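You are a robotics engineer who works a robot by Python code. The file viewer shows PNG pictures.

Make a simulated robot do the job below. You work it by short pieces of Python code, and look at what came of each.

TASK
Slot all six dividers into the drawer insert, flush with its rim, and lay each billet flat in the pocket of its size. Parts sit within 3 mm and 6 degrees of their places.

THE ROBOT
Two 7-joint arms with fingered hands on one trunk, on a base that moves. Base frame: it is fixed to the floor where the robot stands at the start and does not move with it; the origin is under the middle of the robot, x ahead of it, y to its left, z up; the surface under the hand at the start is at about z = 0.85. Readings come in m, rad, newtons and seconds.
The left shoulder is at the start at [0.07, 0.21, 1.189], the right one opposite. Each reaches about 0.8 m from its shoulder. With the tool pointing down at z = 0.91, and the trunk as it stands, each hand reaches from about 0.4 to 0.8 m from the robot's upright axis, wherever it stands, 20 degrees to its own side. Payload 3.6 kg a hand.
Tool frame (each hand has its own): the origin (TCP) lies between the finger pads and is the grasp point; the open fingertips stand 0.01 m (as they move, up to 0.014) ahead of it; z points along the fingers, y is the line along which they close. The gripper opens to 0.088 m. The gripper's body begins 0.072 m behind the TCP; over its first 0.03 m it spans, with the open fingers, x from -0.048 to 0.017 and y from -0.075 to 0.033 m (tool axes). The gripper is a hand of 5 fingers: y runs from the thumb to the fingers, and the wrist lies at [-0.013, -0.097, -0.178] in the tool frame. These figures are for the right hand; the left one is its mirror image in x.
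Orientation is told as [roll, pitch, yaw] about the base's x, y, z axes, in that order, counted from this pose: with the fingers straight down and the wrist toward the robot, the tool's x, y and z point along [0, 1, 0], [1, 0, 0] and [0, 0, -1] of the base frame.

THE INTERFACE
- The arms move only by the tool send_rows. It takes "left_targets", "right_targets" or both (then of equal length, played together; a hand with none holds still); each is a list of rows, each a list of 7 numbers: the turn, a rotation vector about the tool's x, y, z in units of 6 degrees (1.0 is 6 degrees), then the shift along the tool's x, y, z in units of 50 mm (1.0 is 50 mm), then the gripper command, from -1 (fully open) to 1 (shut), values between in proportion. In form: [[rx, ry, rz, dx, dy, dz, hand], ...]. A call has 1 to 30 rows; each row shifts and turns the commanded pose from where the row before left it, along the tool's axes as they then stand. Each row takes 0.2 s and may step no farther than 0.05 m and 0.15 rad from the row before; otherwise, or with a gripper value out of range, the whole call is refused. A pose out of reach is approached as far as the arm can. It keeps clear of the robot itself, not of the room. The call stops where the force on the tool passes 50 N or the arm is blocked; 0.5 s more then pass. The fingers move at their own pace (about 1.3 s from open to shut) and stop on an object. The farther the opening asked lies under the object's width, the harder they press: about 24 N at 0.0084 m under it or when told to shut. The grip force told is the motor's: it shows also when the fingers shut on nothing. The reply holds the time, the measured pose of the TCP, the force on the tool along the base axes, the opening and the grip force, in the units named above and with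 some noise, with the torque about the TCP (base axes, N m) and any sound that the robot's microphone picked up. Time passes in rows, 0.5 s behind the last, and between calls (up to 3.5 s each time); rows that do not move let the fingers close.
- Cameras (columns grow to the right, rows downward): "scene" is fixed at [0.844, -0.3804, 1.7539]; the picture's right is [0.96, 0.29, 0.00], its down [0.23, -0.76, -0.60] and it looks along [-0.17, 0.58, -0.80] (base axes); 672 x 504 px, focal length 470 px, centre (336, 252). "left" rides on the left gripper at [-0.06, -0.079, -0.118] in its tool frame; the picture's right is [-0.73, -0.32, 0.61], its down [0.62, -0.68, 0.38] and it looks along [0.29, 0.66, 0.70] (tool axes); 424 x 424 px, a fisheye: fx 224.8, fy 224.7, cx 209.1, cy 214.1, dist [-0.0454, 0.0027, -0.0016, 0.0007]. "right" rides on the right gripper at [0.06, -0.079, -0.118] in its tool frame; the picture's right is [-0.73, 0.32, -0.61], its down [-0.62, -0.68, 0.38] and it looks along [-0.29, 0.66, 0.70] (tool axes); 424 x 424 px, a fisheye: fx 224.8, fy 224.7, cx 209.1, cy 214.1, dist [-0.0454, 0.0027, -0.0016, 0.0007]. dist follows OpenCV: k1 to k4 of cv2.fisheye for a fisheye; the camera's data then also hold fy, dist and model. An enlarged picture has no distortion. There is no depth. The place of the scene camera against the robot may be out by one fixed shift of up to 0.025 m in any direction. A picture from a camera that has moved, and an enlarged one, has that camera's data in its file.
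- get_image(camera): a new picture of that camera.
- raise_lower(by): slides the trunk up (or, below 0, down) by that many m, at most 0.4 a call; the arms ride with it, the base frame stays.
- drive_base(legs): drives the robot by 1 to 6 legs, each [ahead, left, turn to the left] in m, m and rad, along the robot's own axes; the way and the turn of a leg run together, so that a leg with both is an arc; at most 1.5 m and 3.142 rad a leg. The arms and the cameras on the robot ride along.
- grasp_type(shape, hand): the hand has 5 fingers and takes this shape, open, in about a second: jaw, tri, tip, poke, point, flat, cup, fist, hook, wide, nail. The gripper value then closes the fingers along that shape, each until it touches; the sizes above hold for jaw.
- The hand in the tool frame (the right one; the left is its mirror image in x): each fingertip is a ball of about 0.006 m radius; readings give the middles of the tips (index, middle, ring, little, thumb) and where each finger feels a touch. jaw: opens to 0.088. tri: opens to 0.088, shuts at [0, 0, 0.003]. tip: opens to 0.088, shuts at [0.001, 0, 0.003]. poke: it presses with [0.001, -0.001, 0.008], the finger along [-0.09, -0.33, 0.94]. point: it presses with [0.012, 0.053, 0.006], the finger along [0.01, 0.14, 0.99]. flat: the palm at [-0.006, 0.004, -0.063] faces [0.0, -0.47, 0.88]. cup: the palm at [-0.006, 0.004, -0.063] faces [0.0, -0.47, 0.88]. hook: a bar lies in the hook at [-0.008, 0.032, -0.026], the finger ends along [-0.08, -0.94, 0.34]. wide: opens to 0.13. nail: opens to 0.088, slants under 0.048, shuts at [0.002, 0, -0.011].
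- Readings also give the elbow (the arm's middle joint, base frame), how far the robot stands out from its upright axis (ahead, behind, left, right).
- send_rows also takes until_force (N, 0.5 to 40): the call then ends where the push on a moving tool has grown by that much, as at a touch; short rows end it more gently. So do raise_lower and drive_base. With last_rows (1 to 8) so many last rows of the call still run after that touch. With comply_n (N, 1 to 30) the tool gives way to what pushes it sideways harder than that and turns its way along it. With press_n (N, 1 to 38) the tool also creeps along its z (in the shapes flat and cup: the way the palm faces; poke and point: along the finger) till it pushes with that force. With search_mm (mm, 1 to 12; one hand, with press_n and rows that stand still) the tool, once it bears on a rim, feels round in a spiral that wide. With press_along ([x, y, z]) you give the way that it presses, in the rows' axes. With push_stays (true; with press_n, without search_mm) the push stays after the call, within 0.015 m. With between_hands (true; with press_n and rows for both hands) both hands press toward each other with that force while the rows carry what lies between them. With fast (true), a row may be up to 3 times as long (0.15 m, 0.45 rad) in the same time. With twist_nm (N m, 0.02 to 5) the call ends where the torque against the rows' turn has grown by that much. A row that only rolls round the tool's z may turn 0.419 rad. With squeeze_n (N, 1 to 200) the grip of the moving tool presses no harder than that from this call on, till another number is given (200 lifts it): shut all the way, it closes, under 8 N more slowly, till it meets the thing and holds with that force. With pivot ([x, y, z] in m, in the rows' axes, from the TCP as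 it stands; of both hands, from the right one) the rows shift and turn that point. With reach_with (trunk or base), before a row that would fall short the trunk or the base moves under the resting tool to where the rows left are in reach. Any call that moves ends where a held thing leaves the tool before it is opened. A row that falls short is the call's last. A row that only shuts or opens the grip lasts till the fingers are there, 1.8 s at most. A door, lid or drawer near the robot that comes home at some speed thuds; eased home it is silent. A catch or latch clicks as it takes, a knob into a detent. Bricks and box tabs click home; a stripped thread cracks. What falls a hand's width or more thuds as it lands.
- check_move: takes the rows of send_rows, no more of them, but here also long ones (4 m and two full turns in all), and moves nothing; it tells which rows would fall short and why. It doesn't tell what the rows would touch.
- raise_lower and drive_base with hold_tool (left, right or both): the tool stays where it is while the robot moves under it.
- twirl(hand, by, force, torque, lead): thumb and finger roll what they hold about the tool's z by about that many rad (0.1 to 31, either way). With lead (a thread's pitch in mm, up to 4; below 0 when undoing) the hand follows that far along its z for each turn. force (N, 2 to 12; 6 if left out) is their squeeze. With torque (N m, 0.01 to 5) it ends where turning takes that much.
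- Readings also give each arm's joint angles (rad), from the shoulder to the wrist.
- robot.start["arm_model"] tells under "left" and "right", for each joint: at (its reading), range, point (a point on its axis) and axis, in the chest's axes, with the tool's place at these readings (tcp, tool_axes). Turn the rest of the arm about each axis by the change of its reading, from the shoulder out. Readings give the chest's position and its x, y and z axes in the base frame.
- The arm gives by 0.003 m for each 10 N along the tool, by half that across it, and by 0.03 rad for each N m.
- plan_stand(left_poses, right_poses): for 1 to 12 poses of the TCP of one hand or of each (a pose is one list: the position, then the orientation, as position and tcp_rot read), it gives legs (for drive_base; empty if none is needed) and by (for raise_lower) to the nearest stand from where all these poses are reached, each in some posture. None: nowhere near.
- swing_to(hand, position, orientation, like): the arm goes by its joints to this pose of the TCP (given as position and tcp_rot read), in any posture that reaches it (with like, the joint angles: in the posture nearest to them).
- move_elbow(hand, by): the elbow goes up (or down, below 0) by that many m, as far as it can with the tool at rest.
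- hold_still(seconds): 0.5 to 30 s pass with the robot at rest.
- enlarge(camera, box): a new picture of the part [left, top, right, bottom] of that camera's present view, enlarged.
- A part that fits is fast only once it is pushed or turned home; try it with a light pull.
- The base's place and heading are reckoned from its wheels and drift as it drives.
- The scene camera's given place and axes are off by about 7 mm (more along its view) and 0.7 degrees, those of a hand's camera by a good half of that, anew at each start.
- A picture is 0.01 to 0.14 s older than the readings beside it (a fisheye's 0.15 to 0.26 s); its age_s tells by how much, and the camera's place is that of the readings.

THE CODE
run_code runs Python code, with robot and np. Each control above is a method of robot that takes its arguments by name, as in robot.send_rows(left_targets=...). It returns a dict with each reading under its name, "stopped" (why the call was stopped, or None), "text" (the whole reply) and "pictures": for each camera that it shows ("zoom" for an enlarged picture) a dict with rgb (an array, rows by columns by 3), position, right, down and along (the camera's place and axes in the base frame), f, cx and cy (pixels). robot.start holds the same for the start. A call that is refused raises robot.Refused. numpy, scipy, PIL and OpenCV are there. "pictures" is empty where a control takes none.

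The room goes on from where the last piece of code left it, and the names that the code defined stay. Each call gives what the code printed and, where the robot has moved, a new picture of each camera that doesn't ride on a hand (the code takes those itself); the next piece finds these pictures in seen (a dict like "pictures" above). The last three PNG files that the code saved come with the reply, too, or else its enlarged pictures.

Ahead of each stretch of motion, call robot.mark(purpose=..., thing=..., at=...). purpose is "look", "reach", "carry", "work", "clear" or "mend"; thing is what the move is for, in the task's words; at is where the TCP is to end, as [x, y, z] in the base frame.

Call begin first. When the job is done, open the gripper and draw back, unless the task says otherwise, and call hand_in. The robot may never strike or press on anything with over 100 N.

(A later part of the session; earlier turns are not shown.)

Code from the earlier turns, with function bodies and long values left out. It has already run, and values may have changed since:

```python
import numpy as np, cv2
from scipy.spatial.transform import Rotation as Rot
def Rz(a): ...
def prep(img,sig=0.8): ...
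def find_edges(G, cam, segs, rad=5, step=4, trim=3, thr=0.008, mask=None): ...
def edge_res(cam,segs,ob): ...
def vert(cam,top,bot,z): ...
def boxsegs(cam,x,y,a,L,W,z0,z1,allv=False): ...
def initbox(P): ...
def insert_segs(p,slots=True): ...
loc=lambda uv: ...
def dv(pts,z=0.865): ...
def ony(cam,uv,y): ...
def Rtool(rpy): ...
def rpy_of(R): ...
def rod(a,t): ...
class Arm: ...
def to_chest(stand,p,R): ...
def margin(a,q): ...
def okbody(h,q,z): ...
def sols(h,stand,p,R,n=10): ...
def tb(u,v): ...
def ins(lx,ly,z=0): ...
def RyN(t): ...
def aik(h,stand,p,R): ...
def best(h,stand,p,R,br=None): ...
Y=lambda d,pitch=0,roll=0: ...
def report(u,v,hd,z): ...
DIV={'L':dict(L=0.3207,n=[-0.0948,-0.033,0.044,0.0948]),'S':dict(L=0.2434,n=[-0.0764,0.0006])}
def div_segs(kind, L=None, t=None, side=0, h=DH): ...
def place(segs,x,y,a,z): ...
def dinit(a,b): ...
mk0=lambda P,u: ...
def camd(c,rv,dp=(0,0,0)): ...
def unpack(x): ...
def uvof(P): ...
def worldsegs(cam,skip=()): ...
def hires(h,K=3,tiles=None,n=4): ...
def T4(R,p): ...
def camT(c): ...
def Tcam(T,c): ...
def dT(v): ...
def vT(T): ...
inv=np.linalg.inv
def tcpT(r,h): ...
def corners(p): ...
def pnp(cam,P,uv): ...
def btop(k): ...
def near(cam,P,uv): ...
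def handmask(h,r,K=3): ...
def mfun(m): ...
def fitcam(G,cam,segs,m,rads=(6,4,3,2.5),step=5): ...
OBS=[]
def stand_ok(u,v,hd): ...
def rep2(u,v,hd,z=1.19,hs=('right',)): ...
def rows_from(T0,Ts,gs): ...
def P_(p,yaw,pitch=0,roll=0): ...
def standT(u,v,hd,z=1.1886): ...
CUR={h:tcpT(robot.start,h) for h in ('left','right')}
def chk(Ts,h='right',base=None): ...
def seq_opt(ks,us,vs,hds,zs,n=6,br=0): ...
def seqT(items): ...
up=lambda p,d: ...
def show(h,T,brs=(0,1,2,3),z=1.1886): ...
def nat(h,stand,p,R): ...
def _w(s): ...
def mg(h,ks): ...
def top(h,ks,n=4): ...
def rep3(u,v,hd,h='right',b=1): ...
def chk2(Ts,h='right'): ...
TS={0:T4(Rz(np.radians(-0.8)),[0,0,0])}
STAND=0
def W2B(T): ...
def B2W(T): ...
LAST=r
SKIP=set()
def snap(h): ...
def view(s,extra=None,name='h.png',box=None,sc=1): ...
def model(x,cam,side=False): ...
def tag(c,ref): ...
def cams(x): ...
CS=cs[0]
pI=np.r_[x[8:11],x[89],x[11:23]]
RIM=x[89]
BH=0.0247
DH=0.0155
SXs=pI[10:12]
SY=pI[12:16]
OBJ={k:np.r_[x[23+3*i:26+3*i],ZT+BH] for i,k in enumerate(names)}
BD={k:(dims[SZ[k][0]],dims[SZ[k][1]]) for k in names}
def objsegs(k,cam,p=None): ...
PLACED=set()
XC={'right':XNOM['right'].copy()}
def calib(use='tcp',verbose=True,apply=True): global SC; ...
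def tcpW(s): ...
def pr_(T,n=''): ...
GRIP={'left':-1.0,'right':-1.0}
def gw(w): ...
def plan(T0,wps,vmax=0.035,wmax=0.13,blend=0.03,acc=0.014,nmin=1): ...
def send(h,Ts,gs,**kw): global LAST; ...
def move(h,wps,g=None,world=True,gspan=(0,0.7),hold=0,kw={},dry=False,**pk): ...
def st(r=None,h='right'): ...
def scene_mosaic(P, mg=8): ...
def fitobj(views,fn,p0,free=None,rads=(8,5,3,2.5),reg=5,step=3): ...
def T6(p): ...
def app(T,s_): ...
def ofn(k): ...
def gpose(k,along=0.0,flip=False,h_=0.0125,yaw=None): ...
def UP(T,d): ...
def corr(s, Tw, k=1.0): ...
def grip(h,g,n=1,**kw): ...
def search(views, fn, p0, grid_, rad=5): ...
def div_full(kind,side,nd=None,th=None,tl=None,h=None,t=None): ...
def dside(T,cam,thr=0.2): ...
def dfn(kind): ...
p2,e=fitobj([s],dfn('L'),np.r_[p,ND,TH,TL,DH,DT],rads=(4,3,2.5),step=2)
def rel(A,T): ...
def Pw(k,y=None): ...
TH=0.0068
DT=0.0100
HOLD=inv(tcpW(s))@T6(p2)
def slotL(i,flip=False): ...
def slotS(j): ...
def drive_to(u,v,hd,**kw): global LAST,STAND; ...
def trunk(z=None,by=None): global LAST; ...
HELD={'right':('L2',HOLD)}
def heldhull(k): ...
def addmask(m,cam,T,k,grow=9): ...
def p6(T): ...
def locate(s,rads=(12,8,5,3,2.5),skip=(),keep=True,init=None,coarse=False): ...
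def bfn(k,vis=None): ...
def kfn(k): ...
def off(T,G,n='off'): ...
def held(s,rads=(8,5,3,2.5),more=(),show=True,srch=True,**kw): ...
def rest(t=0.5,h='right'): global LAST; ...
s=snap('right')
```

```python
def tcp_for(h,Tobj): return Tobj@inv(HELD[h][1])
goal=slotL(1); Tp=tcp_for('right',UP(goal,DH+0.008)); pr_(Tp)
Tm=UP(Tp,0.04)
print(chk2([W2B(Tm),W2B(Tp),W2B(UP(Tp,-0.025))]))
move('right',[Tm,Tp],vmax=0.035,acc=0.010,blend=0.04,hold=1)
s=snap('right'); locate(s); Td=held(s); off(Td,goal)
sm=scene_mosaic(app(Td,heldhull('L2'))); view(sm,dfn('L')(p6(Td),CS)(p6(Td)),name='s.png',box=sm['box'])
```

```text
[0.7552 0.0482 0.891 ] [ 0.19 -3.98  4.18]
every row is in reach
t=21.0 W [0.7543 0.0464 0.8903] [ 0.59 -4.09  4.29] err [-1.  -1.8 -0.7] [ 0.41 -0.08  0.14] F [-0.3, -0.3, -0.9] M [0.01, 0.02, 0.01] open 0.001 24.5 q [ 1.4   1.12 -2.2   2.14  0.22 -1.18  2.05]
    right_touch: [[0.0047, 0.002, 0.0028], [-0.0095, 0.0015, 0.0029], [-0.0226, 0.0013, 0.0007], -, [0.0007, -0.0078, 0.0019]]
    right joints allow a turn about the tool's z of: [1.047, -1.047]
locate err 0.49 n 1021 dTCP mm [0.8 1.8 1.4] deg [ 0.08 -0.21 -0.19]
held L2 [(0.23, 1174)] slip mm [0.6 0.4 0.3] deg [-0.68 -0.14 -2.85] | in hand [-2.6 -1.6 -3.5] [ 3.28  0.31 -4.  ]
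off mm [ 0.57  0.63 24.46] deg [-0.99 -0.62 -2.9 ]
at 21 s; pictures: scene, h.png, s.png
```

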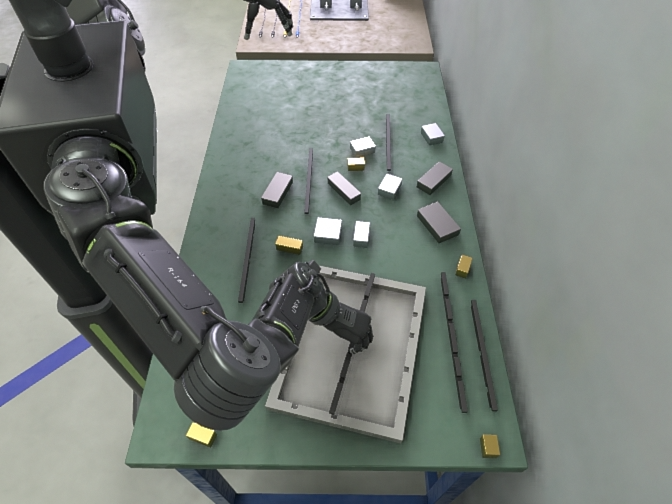

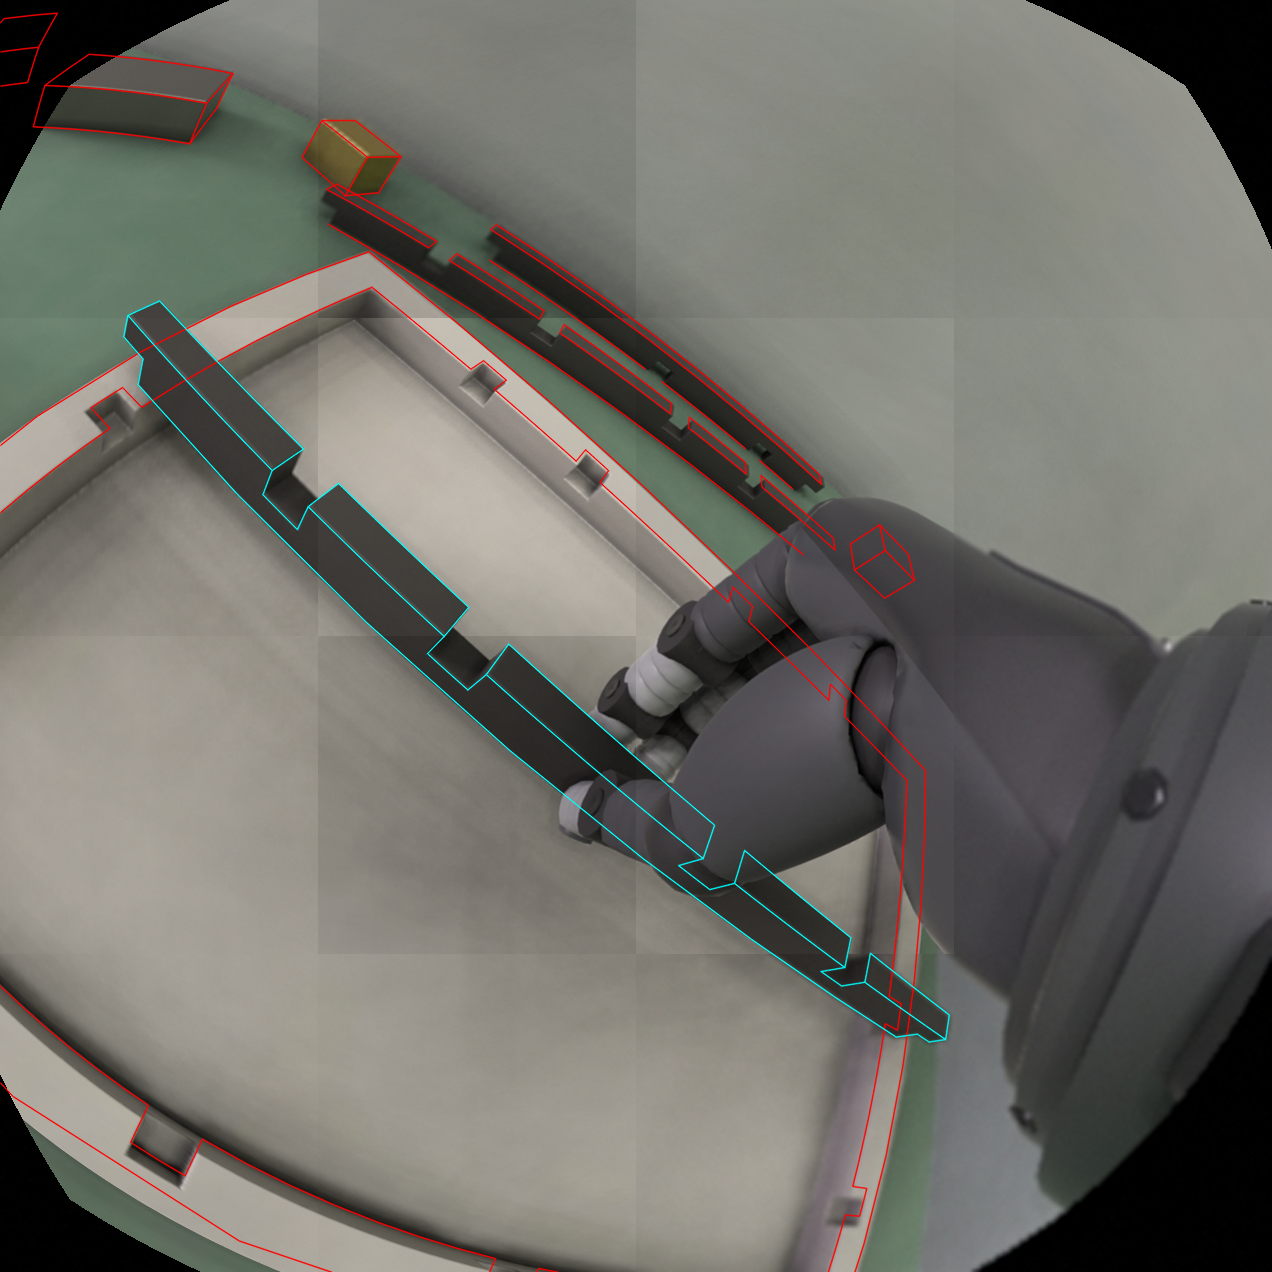

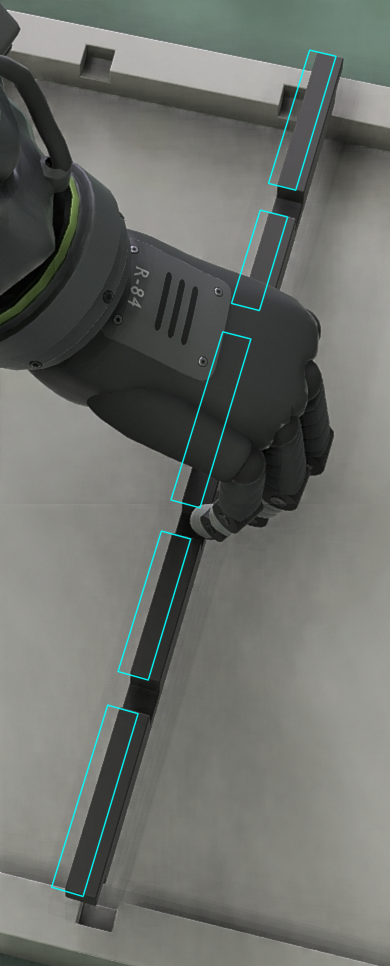

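```python
def ifn(p,cam): return lambda q: insert_segs(np.r_[q[:4],pI[4:]])
smI=scene_mosaic(np.vstack(corners(pI)[0])); p,e=fitobj([smI],ifn,pI[:4],[0,1,2],rads=(6,4,2.5)); print('insert',p-pI[:4],e)
OBS.pop()
c0=Tcam(TS[STAND]@s['tcp']@XC['right'],s['rep'])
for d in ([0.003,0,0],[0.004,-0.002,0],[0,0,0]):
    T=camT(c0).copy(); T[:3,3]+=d; locate(s,init=Tcam(T,c0),rads=(20,12,8,5,3,2.5),keep=False); pr_(tcpW(s))
def scene_div(k,T0,free=(0,1,2),show=None):
    sm=scene_mosaic(app(T0,heldhull(k)),mg=10); p0=p6(T0); n=np.array([-np.sin(p0[2]),np.cos(p0[2])])
    p0=search([sm],kfn(k),p0,[np.r_[n*dx,np.radians(a),0,0,0] for a in np.arange(-6,6.1,0.75) for dx in np.arange(-0.006,0.0061,0.002)],rad=3)
    p,e=fitobj([sm],kfn(k),p0,list(free),rads=(8,5,3,2.5),step=2)
    if show: view(sm,kfn(k)(p,CS)(p),name=show,box=sm['box'])
    return T6(p),e,sm
T1,e,sm=scene_div('L2',Td); off(T1,goal,str(e))
for i in range(3):
    rest(0.5); T1,e,sm=scene_div('L2',T1,show='s.png'); off(T1,goal,str(e))
```

```text
insert [-0.0001  0.0001 -0.      0.    ] [(0.12, 1805)]
locate err 0.3 n 1039 dTCP mm [1.3 2.5 0.8] deg [0.05 0.04 0.06]
 [0.7586 0.0489 0.891 ] [ 0.65 -4.06  4.35]
locate err 0.3 n 1039 dTCP mm [0.3 4.5 0.8] deg [0.05 0.04 0.06]
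 [0.7586 0.0489 0.891 ] [ 0.65 -4.06  4.35]
locate err 0.5 n 1025 dTCP mm [0.8 1.8 1.4] deg [ 0.08 -0.21 -0.19]
 [0.755  0.0481 0.8917] [ 0.66 -4.31  4.1 ]
[(0.13, 633)] mm [ 0.92 -2.92 24.46] deg [-0.99 -0.62 -2.68]
t=21.5 W [0.7543 0.0465 0.8902] [ 0.59 -4.09  4.29] err [-0.9 -1.7 -0.8] [ 0.41 -0.08  0.14] F [0.0, 0.3, -0.3] M [0.03, 0.01, 0.01] open 0.001 23.8 q [ 1.4   1.12 -2.2   2.14  0.22 -1.18  2.05]
    right_touch: [[0.0045, 0.0019, 0.0037], [-0.0096, 0.0012, 0.0026], [-0.0228, 0.0014, 0.0005], -, [0.0011, -0.0086, 0.002]]
   tips [[0.0044, 0.0051, 0.0042], [-0.0103, 0.0051, 0.0028], [-0.023, 0.004, 0.0014], [-0.0348, 0.0006, -0.0107], [0.0001, -0.011, 0.0022]]
[(0.13, 631)] mm [ 0.91 -3.08 24.46] deg [-0.99 -0.62 -2.68]
t=22.0 W [0.7544 0.0464 0.8902] [ 0.59 -4.09  4.29] err [-0.9 -1.8 -0.8] [ 0.41 -0.08  0.14] F [0.2, -0.1, -0.7] M [0.04, -0.02, -0.02] open 0.001 24.0 q [ 1.4   1.12 -2.2   2.14  0.22 -1.18  2.05]
    right_touch: [[0.005, 0.0011, 0.0025], [-0.0092, 0.0012, 0.003], [-0.0232, 0.0009, 0.001], -, [0.0003, -0.0081, 0.0018]]
   tips [[0.0044, 0.0051, 0.0042], [-0.0103, 0.0051, 0.0028], [-0.023, 0.004, 0.0014], [-0.0348, 0.0006, -0.0107], [0.0001, -0.011, 0.0022]]
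[(0.13, 633)] mm [ 0.91 -3.12 24.46] deg [-0.99 -0.62 -2.69]
t=22.5 W [0.7544 0.0464 0.8902] [ 0.59 -4.09  4.29] err [-0.9 -1.8 -0.8] [ 0.41 -0.08  0.14] F [-0.2, -0.6, -0.1] M [0.01, 0.01, 0.0] open 0.001 24.2 q [ 1.4   1.12 -2.2   2.14  0.22 -1.18  2.05]
    right_touch: [[0.0042, 0.0018, 0.0026], [-0.0078, 0.0015, 0.0028], [-0.0226, 0.0006, 0.0009], -, [0.0003, -0.0081, 0.0019]]
   tips [[0.0044, 0.0051, 0.0042], [-0.0103, 0.0051, 0.0028], [-0.023, 0.004, 0.0014], [-0.0348, 0.0006, -0.0107], [0.0001, -0.011, 0.0022]]
[(0.13, 631)] mm [ 0.88 -3.11 24.46] deg [-0.99 -0.62 -2.69]
at 22 s; pictures: scene, s.png
```

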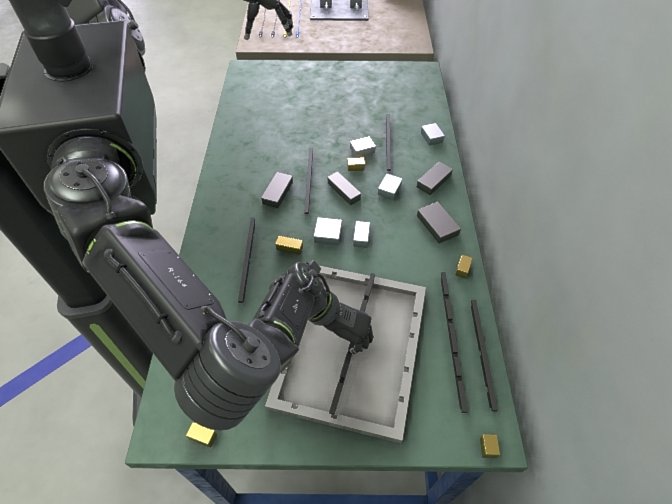

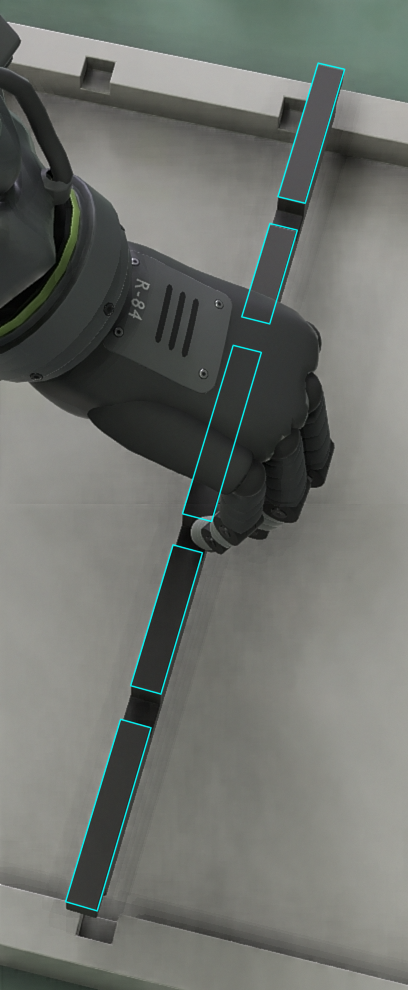

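```python
def locate(s,skip=(),keep=True,coarse=False,quiet=False):
    h=s['h']; c0=Tcam(TS[STAND]@s['tcp']@XC[h],s['rep']); m=s['m']
    if HELD.get(h): m=addmask(m,Tcam(XC[h],s['rep']),HELD[h][1],HELD[h][0])
    segs=worldsegs(c0,set(skip)|SKIP); cand=[]
    g=np.arange(-0.02,0.021,0.004) if coarse else np.arange(-0.006,0.0061,0.003)
    for dx in g:
        for dy in g:
            for a in ((-0.02,-0.01,0,0.01,0.02) if coarse else (0,)):
                T=camT(c0).copy(); T[:3,:3]=Rz(a)@T[:3,:3]; T[:2,3]+=[dx,dy]; cc=Tcam(T,c0)
                cand.append((len(find_edges(s['G'],cc,segs,4,step=16,mask=mfun(m),thr=0.015)[0]),cc))
    cand.sort(key=lambda t:-t[0]); res=[]
    for _,cc in cand[:5]+[(0,c0)]:
        c,ob,e,n=fitcam(s['G'],cc,segs,m,(12,8,5,3,2.5)); res.append(((np.abs(edge_res(c,segs,ob))<0.7).sum(),c,e,n))
    res.sort(key=lambda t:-t[0]); sc,c,e,n=res[0]
    s['cam']=c; A=camT(c)@inv(XC[h]); A0=camT(c0)@inv(XC[h])
    if not quiet: print('locate err',round(e,2),'inl',sc,'/',n,'dTCP mm',np.round((A-A0)[:3,3]*1000,1),'deg',np.round(np.degrees(vT(A@inv(A0))[:3]),2))
    if keep: OBS.append(dict(h=h,cam=c,rep=camT(s['rep']),tcp=s['tcp'],stand=STAND))
    s['segs']=segs; return c
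def ends(T,G,k):
    L=DIV[k[0]]['L']; P=app(inv(G)@T,np.array([[-L/2,0,0],[L/2,0,0]])); print('   ends (along,side,up) mm',((P-[[-L/2,0,0],[L/2,0,0]])*1e3).round(2).tolist()); return P
def measure(h='right',goal=None,scene=True,keep=True):
    global s,sm
    s=snap(h); locate(s,keep=keep); Td=held(s); k=HELD[h][0]
    if goal is not None: off(Td,goal,'hand cam')
    if scene:
        sm=scene_mosaic(app(Td,heldhull(k)),mg=6); Td=held(s,more=[sm],srch=False,rads=(5,3,2.5))
        if goal is not None: off(Td,goal,'both')
        view(sm,kfn(k)(p6(Td),CS)(p6(Td)),name='s.png',box=sm['box'])
    if goal is not None and k not in BD: ends(Td,goal,k)
    return Td
def bring(Td,Tg,h='right'):
    # command (W) that takes the held thing from its measured pose Td to Tg
    return Tg@inv(Td)@B2W(CUR[h]) if False else corr(s,Tg@inv(HELD[h][1]))
Td=measure(goal=goal)
move('right',[bring(Td,UP(goal,DH+0.002))],vmax=0.005,wmax=0.02,acc=0.003,hold=1)
Td=measure(goal=goal)
```

```text
locate err 0.29 inl 926 / 1038 dTCP mm [ 4.5  2.6 -0. ] deg [0.04 0.03 0.07]
held L2 [(0.23, 1181)] slip mm [0. 0. 0.] deg [ 0.04  0.02 -0.  ] | in hand [-2.6 -1.7 -3.6] [ 3.32  0.33 -4.  ]
hand cam mm [ 1.17 -3.23 22.98] deg [-0.7  -0.57 -2.64]
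held L2 [(0.29, 1178), (0.12, 638)] slip mm [0.1 0.2 0.2] deg [-0.12  0.05 -0.04] | in hand [-2.6 -1.8 -3.8] [ 3.2   0.38 -4.04]
both mm [ 1.25 -3.03 23.22] deg [-0.83 -0.52 -2.69]
   ends (along,side,up) mm [[1.43, 4.44, 21.72], [1.07, -10.5, 24.72]]
t=23.8 W [0.751  0.0456 0.885 ] [-0.09 -3.12  6.81] err [-1.1 -1.2 -0.2] [ 0.19  0.02 -0.06] F [-0.1, 0.2, -0.7] M [-0.02, -0.01, -0.01] open 0.001 24.0 q [ 1.36  1.13 -2.17  2.13  0.22 -1.15  1.99]
    right_touch: [[0.006, 0.0025, 0.0032], [-0.0088, 0.0004, 0.0026], [-0.0236, 0.0012, 0.0011], -, [0.0004, -0.0078, 0.0031]]
    right joints allow a turn about the tool's z of: [1.222, -1.047]
locate err 0.29 inl 949 / 1062 dTCP mm [4.6 2.3 0.7] deg [ 0.11  0.05 -0.06]
held L2 [(0.25, 1186)] slip mm [-0.1  0.1 -0.2] deg [-0.18 -0.34  0.9 ] | in hand [-2.7 -1.9 -3.6] [ 3.02 -0.   -3.16]
hand cam mm [ 0.2   0.11 18.57] deg [-0.05 -0.2   0.56]
held L2 [(0.34, 1171), (0.27, 657)] slip mm [-0.1  0.2  0.3] deg [-0.09 -0.36  0.28] | in hand [-2.8 -2.1 -3.9] [ 2.93 -0.38 -2.9 ]
both mm [ 0.06  0.3  18.85] deg [-0.14 -0.56  0.84]
   ends (along,side,up) mm [[0.08, -2.06, 17.29], [0.03, 2.65, 20.41]]
at 24 s; pictures: scene, h.png, s.png
```

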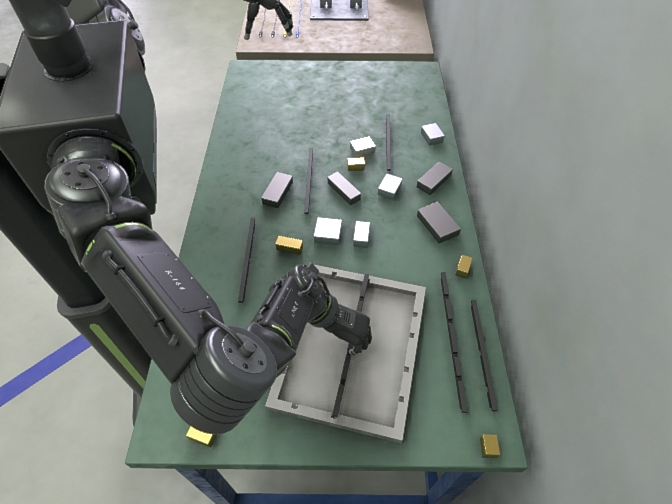

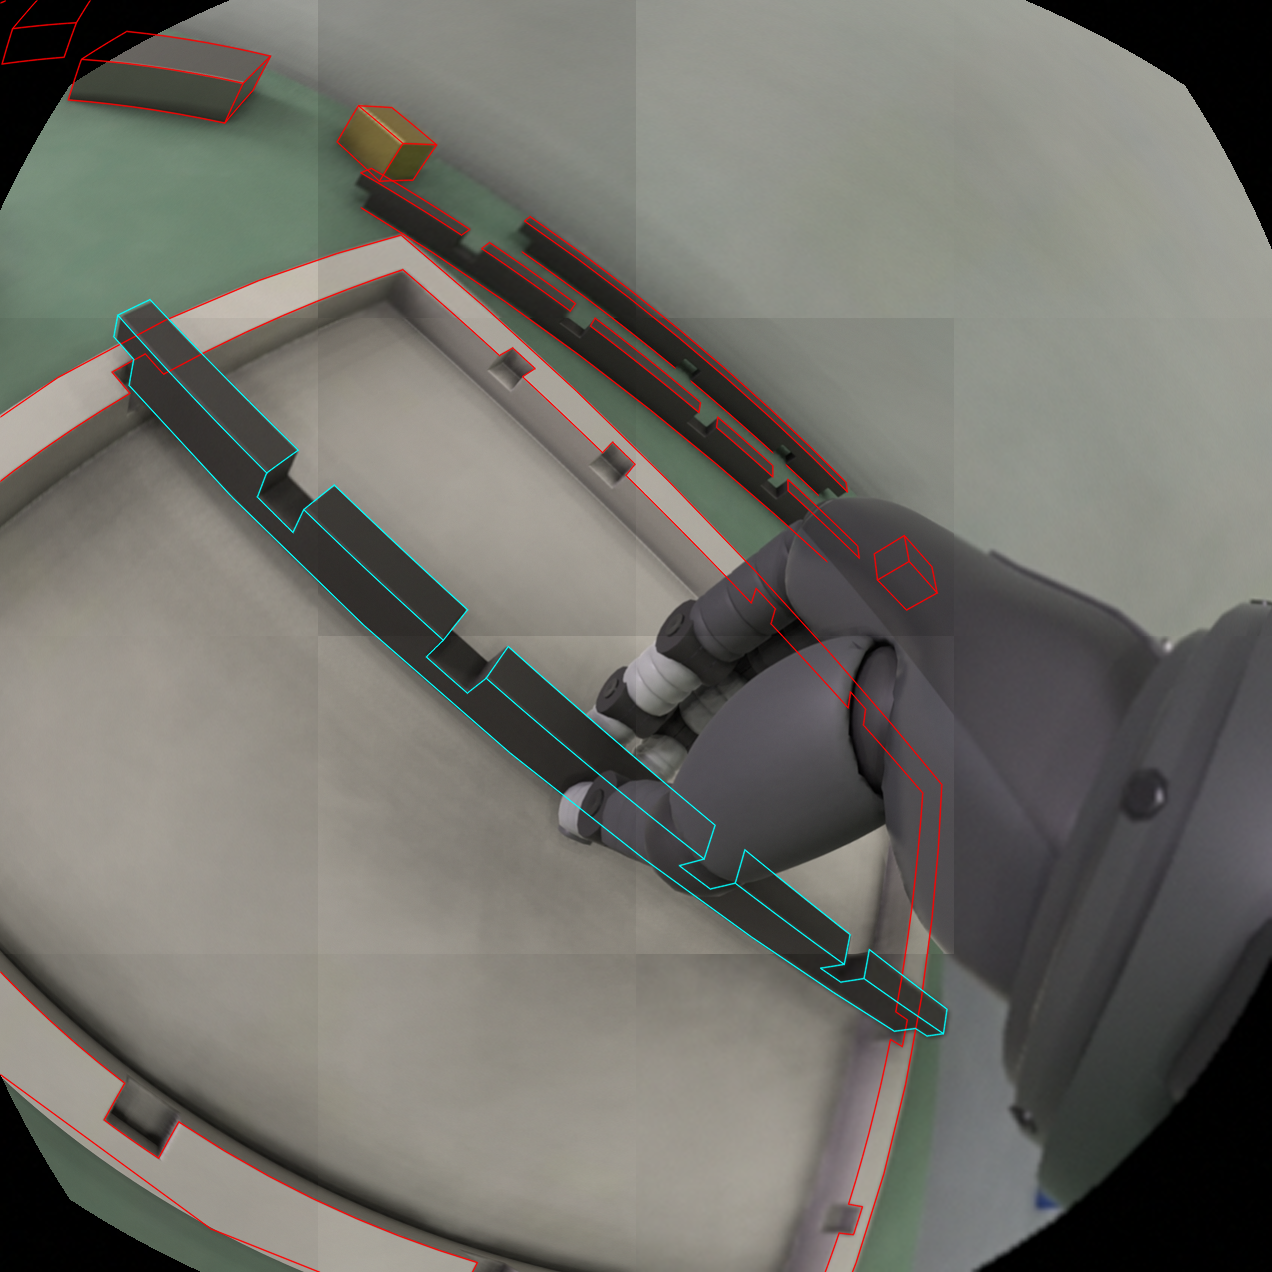

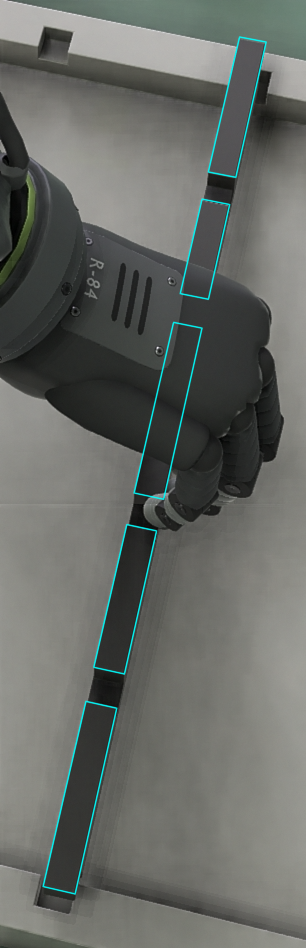

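```python
move('right',[bring(Td,UP(goal,TH+0.002))],vmax=0.003,wmax=0.01,acc=0.002,hold=3)
Td=measure(goal=goal)
```

```text
t=25.8 W [0.7502 0.0431 0.8755] [-0.61 -3.06  6.01] err [-2.2 -3.5  0.4] [ 0.24 -0.09 -0.05] F [-0.2, 0.1, 0.1] M [0.01, -0.02, -0.01] open 0.001 24.3 q [ 1.33  1.11 -2.16  2.1   0.21 -1.16  2.02]
    right_touch: [[0.0055, 0.0025, 0.003], [-0.0091, 0.0014, 0.0029], [-0.0225, 0.0015, 0.0006], -, [-0.0001, -0.0075, 0.0025]]
    right joints allow a turn about the tool's z of: [1.047, -1.047]
locate err 0.31 inl 939 / 1067 dTCP mm [ 5.1  3.6 -0.4] deg [ 0.06  0.06 -0.1 ]
held L2 [(0.19, 1182)] slip mm [ 0.1  0.1 -0.2] deg [-0.18  0.08  0.28] | in hand [-2.7 -2.2 -3.7] [ 2.76 -0.32 -2.61]
hand cam mm [-0.86  0.76  8.02] deg [-0.27  0.09  0.26]
held L2 [(0.25, 1194), (0.17, 644)] slip mm [0.1 0.2 0.3] deg [-0.13  0.06 -0.05] | in hand [-2.6 -2.4 -4. ] [ 2.63 -0.25 -2.66]
both mm [-0.79  0.98  8.3 ] deg [-0.4   0.15  0.21]
   ends (along,side,up) mm [[-0.79, 0.41, 8.73], [-0.79, 1.56, 7.88]]
at 26 s; pictures: scene, h.png, s.png
```

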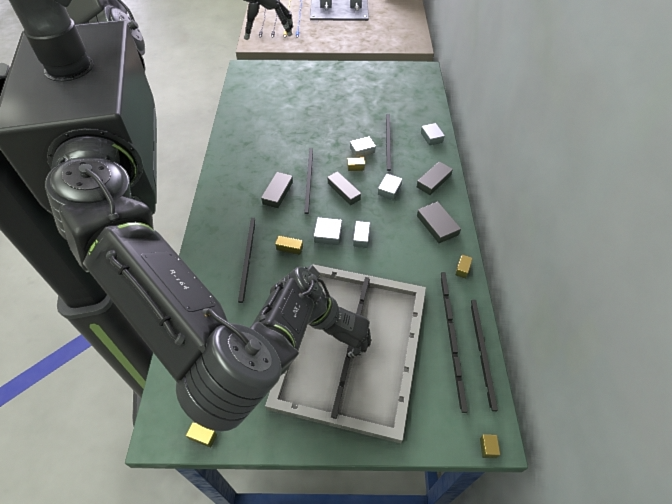

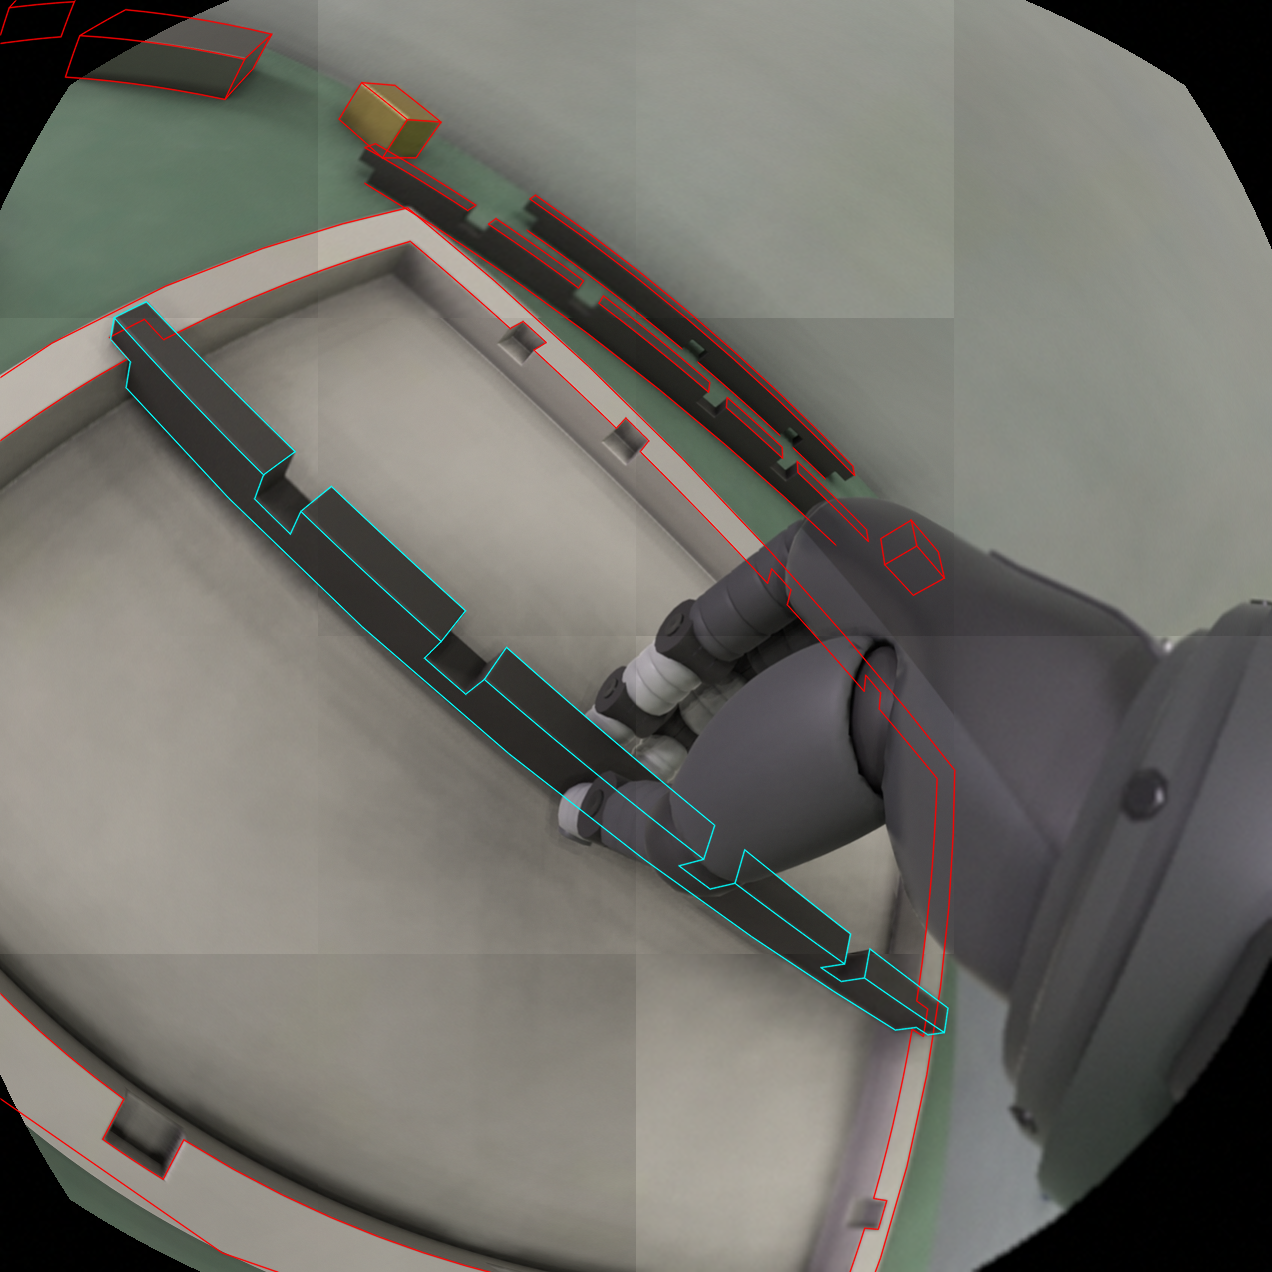

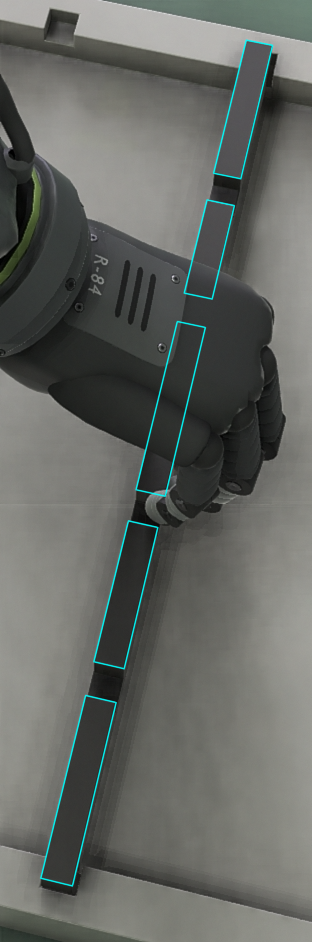

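```python
def seat(Td,goal,z0,z1=0.0003,h='right',f=8,dyaw=0):
    G=goal@T4(Rz(np.radians(dyaw)),[0,0,0])
    Ta=W2B(bring(Td,UP(G,z0))); Tb=W2B(bring(Td,UP(G,z1)))
    n=int(np.ceil((z0-z1)/0.0025)); Ts=[Ta,Ta]+[UP(Ta,(z1-z0)*(i+1)/n) for i in range(n)]
    r=send(h,Ts,[GRIP[h]]*len(Ts),until_force=f); st(r,h); return r
robot.mark(purpose='work',thing='near long divider',at=W2B(tcp_for('right',goal))[:3,3].tolist())
seat(Td,goal,0.008,dyaw=-0.1)
Td=measure(goal=goal)
```

```text
t=27.5 W [0.7529 0.0463 0.8675] [-0.78 -2.6   5.84] err [-0.4 -1.3  0.4] [-0.11 -0.06  0.08] F [-0.8, -1.8, 0.5] M [0.0, 0.04, 0.04] open 0.0011 23.7 q [ 1.32  1.09 -2.16  2.07  0.22 -1.15  2.02]
    right_touch: [[0.0047, 0.0019, 0.0027], [-0.0094, 0.0011, 0.0028], [-0.0234, 0.0006, 0.0019], -, [0.0, -0.0095, 0.0029]]
    right joints allow a turn about the tool's z of: [1.222, -1.047]
locate err 0.31 inl 908 / 1067 dTCP mm [3.5 2.1 0.5] deg [0.06 0.15 0.07]
held L2 [(0.25, 1189)] slip mm [-0.2 -0.1 -0.3] deg [-0.29 -0.44  0.05] | in hand [-2.8 -2.3 -3.7] [ 2.33 -0.69 -2.63]
hand cam mm [ 0.52 -0.32  0.96] deg [-0.16 -0.1   0.24]
held L2 [(0.21, 1186), (0.44, 600)] slip mm [-0.  -0.1 -0.2] deg [ 0.05  0.08 -0.07] | in hand [-2.8 -2.2 -3.5] [ 2.39 -0.61 -2.7 ]
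both mm [ 0.5  -0.42  0.81] deg [-0.1  -0.02  0.18]
   ends (along,side,up) mm [[0.5, -0.92, 0.76], [0.5, 0.07, 0.85]]
at 27 s; pictures: scene, h.png, s.png
```

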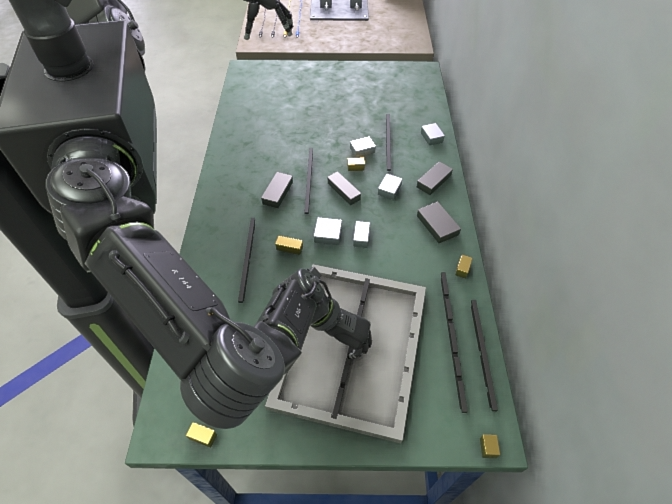

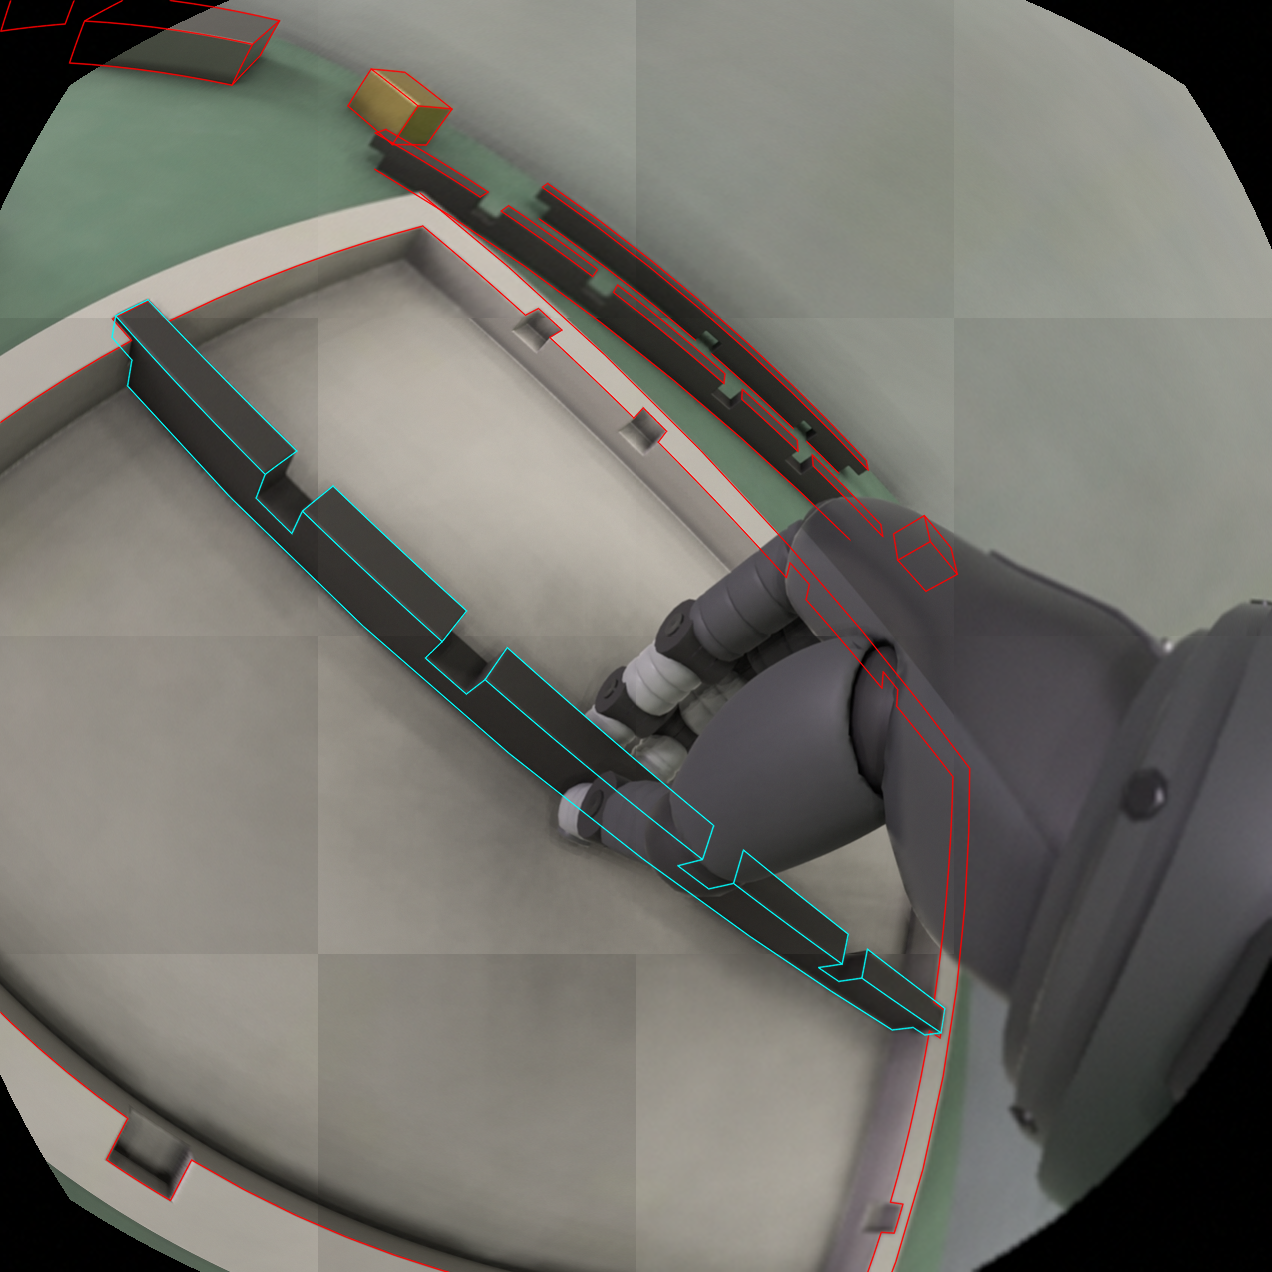

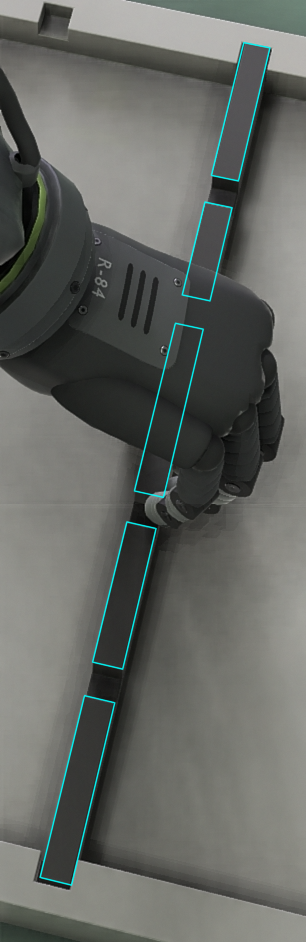

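```python
def release(h,w,k,Tobj,n=3):
    r=send(h,[CUR[h]]*n,[gw(w)]*n); st(r,h)
    HELD[h]=None; OBJ[k]=p6(Tobj)[:4]; PLACED.add(k); SKIP.discard(k)
def here(h='right'): return B2W(CUR[h])
def verify(k,Tobj,name='s.png'):
    sm=scene_mosaic(app(Tobj,heldhull(k)),mg=6); p,e=fitobj([sm],ofn(k),p6(Tobj)[:4],[0,1,2],rads=(6,4,2.5),step=2)
    off(T6(p),Tobj,f'{k} {e}'); view(sm,ofn(k)(p,CS)(p),name=name,box=sm['box']); return p
robot.mark(purpose='clear',thing='near long divider',at=UP(CUR['right'],0.04)[:3,3].tolist())
release('right',0.028,'L2',goal)
calib(verbose=0)
G_=gpose('L1',0.0,flip=True,h_=0.0135); pr_(G_)
robot.mark(purpose='reach',thing='far long divider',at=W2B(G_)[:3,3].tolist())
move('right',[UP(here(),0.05),UP(G_,0.055),UP(G_,0.018)],vmax=0.035,acc=0.012,blend=0.025)
s=snap('right'); locate(s); view(s); pr_(tcpW(s),'cam'); p,e=fitobj([s],ofn('L1'),OBJ['L1'],[0,1,2]); print(p-OBJ['L1'],e)
verify('L2',goal)
```

```text
t=29.8 W [0.7526 0.0464 0.8679] [-0.72 -2.37  5.9 ] err [-0.7 -1.2  0.8] [-0.08  0.18  0.14] F [0.5, 0.0, 1.5] M [-0.02, 0.05, 0.0] open 0.0301 0.0 q [ 1.32  1.09 -2.16  2.07  0.22 -1.15  2.02]
    right_touch: [-, -, -, -, [0.0027, -0.0258, 0.0103]]
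    right joints allow a turn about the tool's z of: [1.222, -1.047]
 [0.9508 0.1233 0.8635] [ 0.    0.   16.26]
t=32.8 W [0.9494 0.1226 0.8814] [ 0.22 -0.18 16.11] err [-1.5 -0.7 -0.1] [ 0.26 -0.11 -0.15] F [-0.1, -0.2, 0.7] M [0.02, -0.02, -0.02] open 0.0285 0.0 q [ 1.42  0.75 -2.09  1.22  0.88 -0.58  1.32]
    right joints allow a turn about the tool's z of: [1.396, -0.175]
locate err 0.2 inl 987 / 1098 dTCP mm [ 2.  -1.7  1.6] deg [-0.12 -0.01 -0.1 ]
cam [0.9513 0.121  0.8829] [ 0.1  -0.15 16.02]
[ 0.     -0.     -0.0002  0.    ] [(0.18, 721)]
L2 [(0.67, 528)] mm [ 0.68 -0.26  0.  ] deg [0.   0.   0.13]
at 33 s; pictures: scene, h.png, s.png
```

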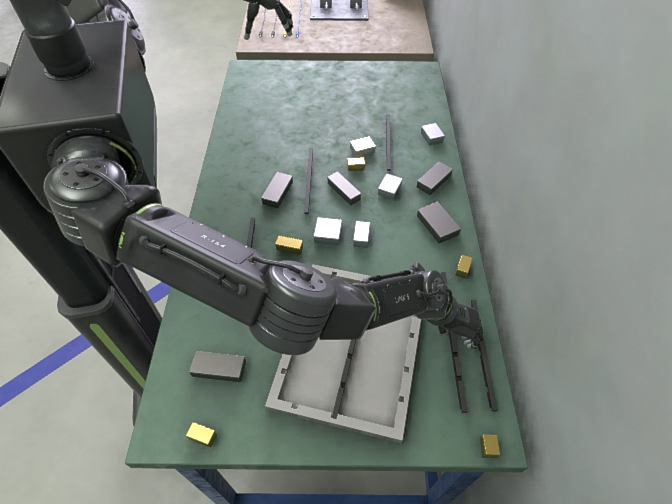

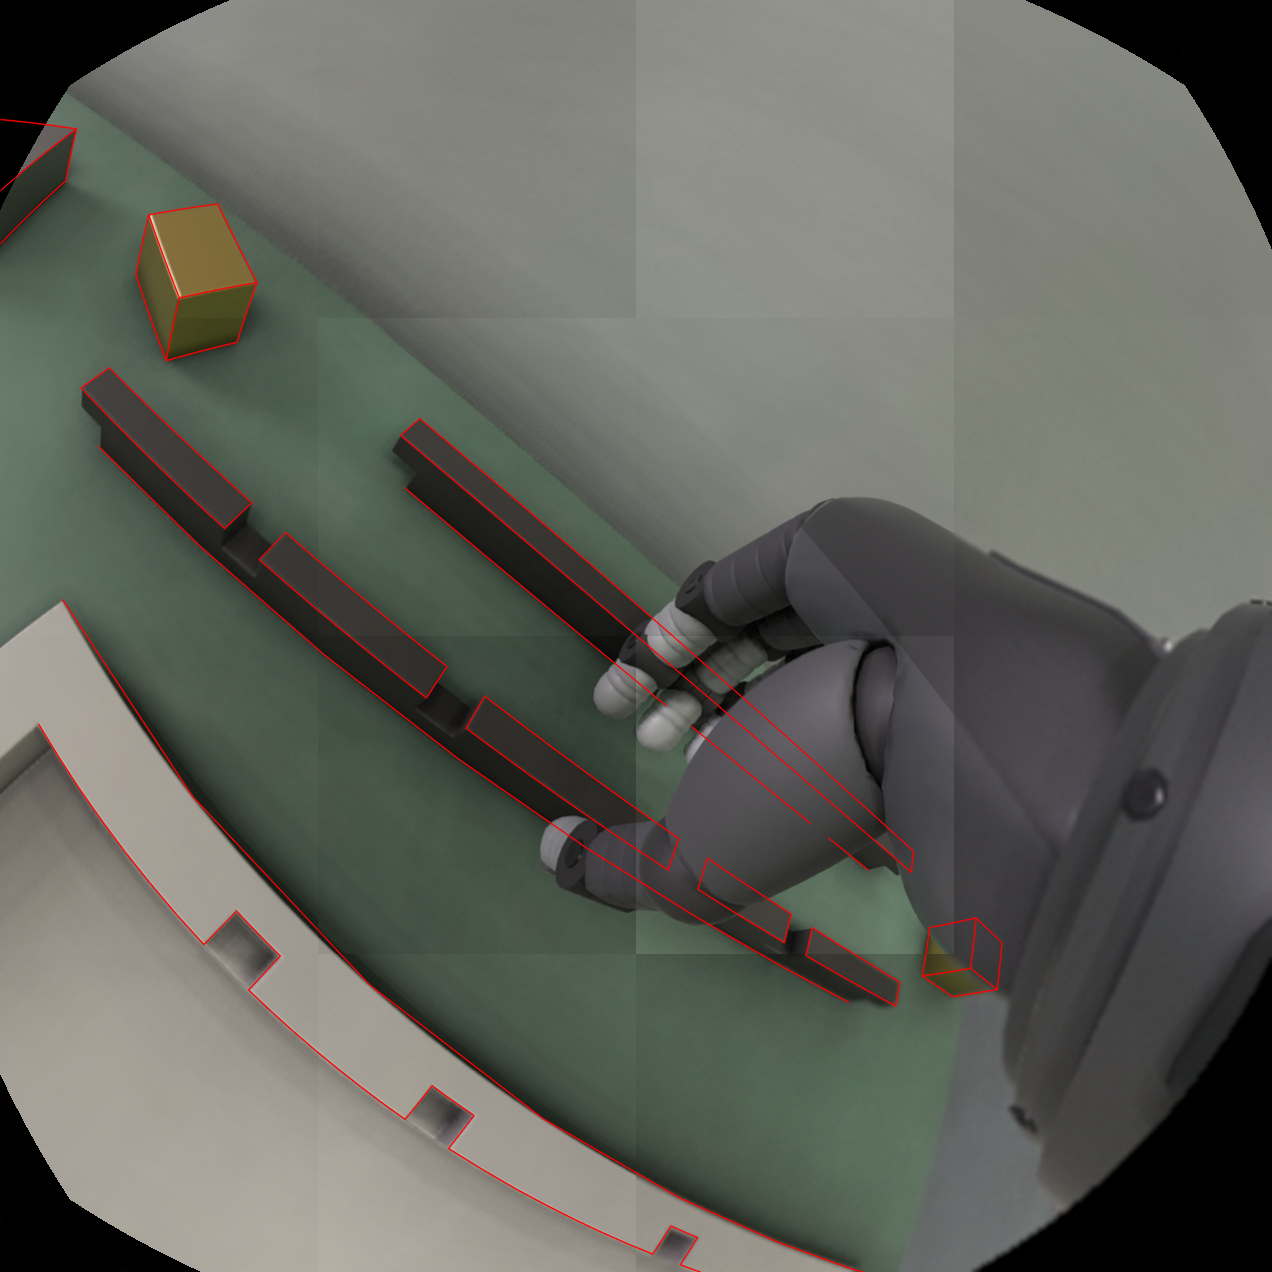

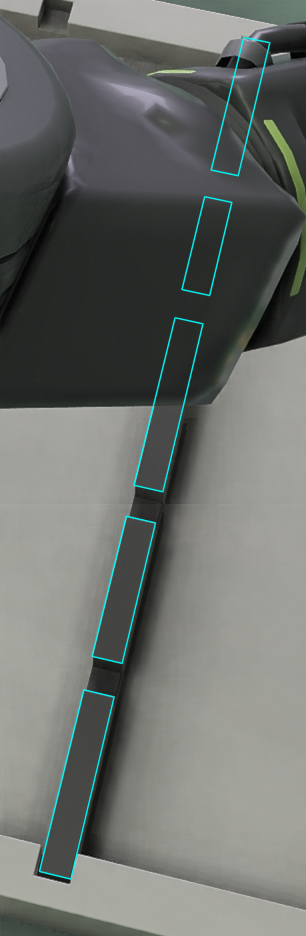

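```python
goal=slotL(0)
def halfturn(Ta,Tb,yaws=(60,105,150),z=0.045):
    y0=np.degrees(rpy_of(Ta[:3,:3])[2]); y1=np.degrees(rpy_of(Tb[:3,:3])[2])%360; w=[UP(Ta,z)]
    for y in yaws:
        f=(y-y0)/(y1-y0); w.append(P_(UP(Ta,z)[:3,3]*(1-f)+UP(Tb,0.025)[:3,3]*f,y))
    return w+[UP(Tb,0.02),Tb]
for yy,pp in ((183,0),(191,0),(188,-4),(188,4)):
    Tb=P_(ins(SXs[0],0,RIM+DH+0.004),yy,pp); print(yy,pp,chk2([W2B(T) for T in [G_]+halfturn(G_,Tb)+[UP(Tb,-0.025)]]))
    m,q=nat('right',(*LAST['chest position'][:2],LAST['robot x, y, heading'][2],LAST['chest position'][2]),W2B(Tb)[:3,3],W2B(Tb)[:3,:3]); print(m[0],q[0])
```

```text
183 0 every row is in reach
0.23771157077457783 [ 1.5582  0.9002 -2.2663  1.679   2.1405 -1.176  -2.222 ]
191 0 every row is in reach
0.18779835388448207 [ 1.6275  0.8208 -2.3778  1.6753  2.1696 -1.1703 -2.3303]
188 -4 every row is in reach
0.18923778847610695 [ 1.5918  0.816  -2.3531  1.6056  2.2496 -1.2245 -2.3605]
188 4 every row is in reach
0.26927116590103317 [ 1.59    0.8959 -2.2912  1.7436  2.0444 -1.1444 -2.2055]
at 33 s; pictures: scene
```

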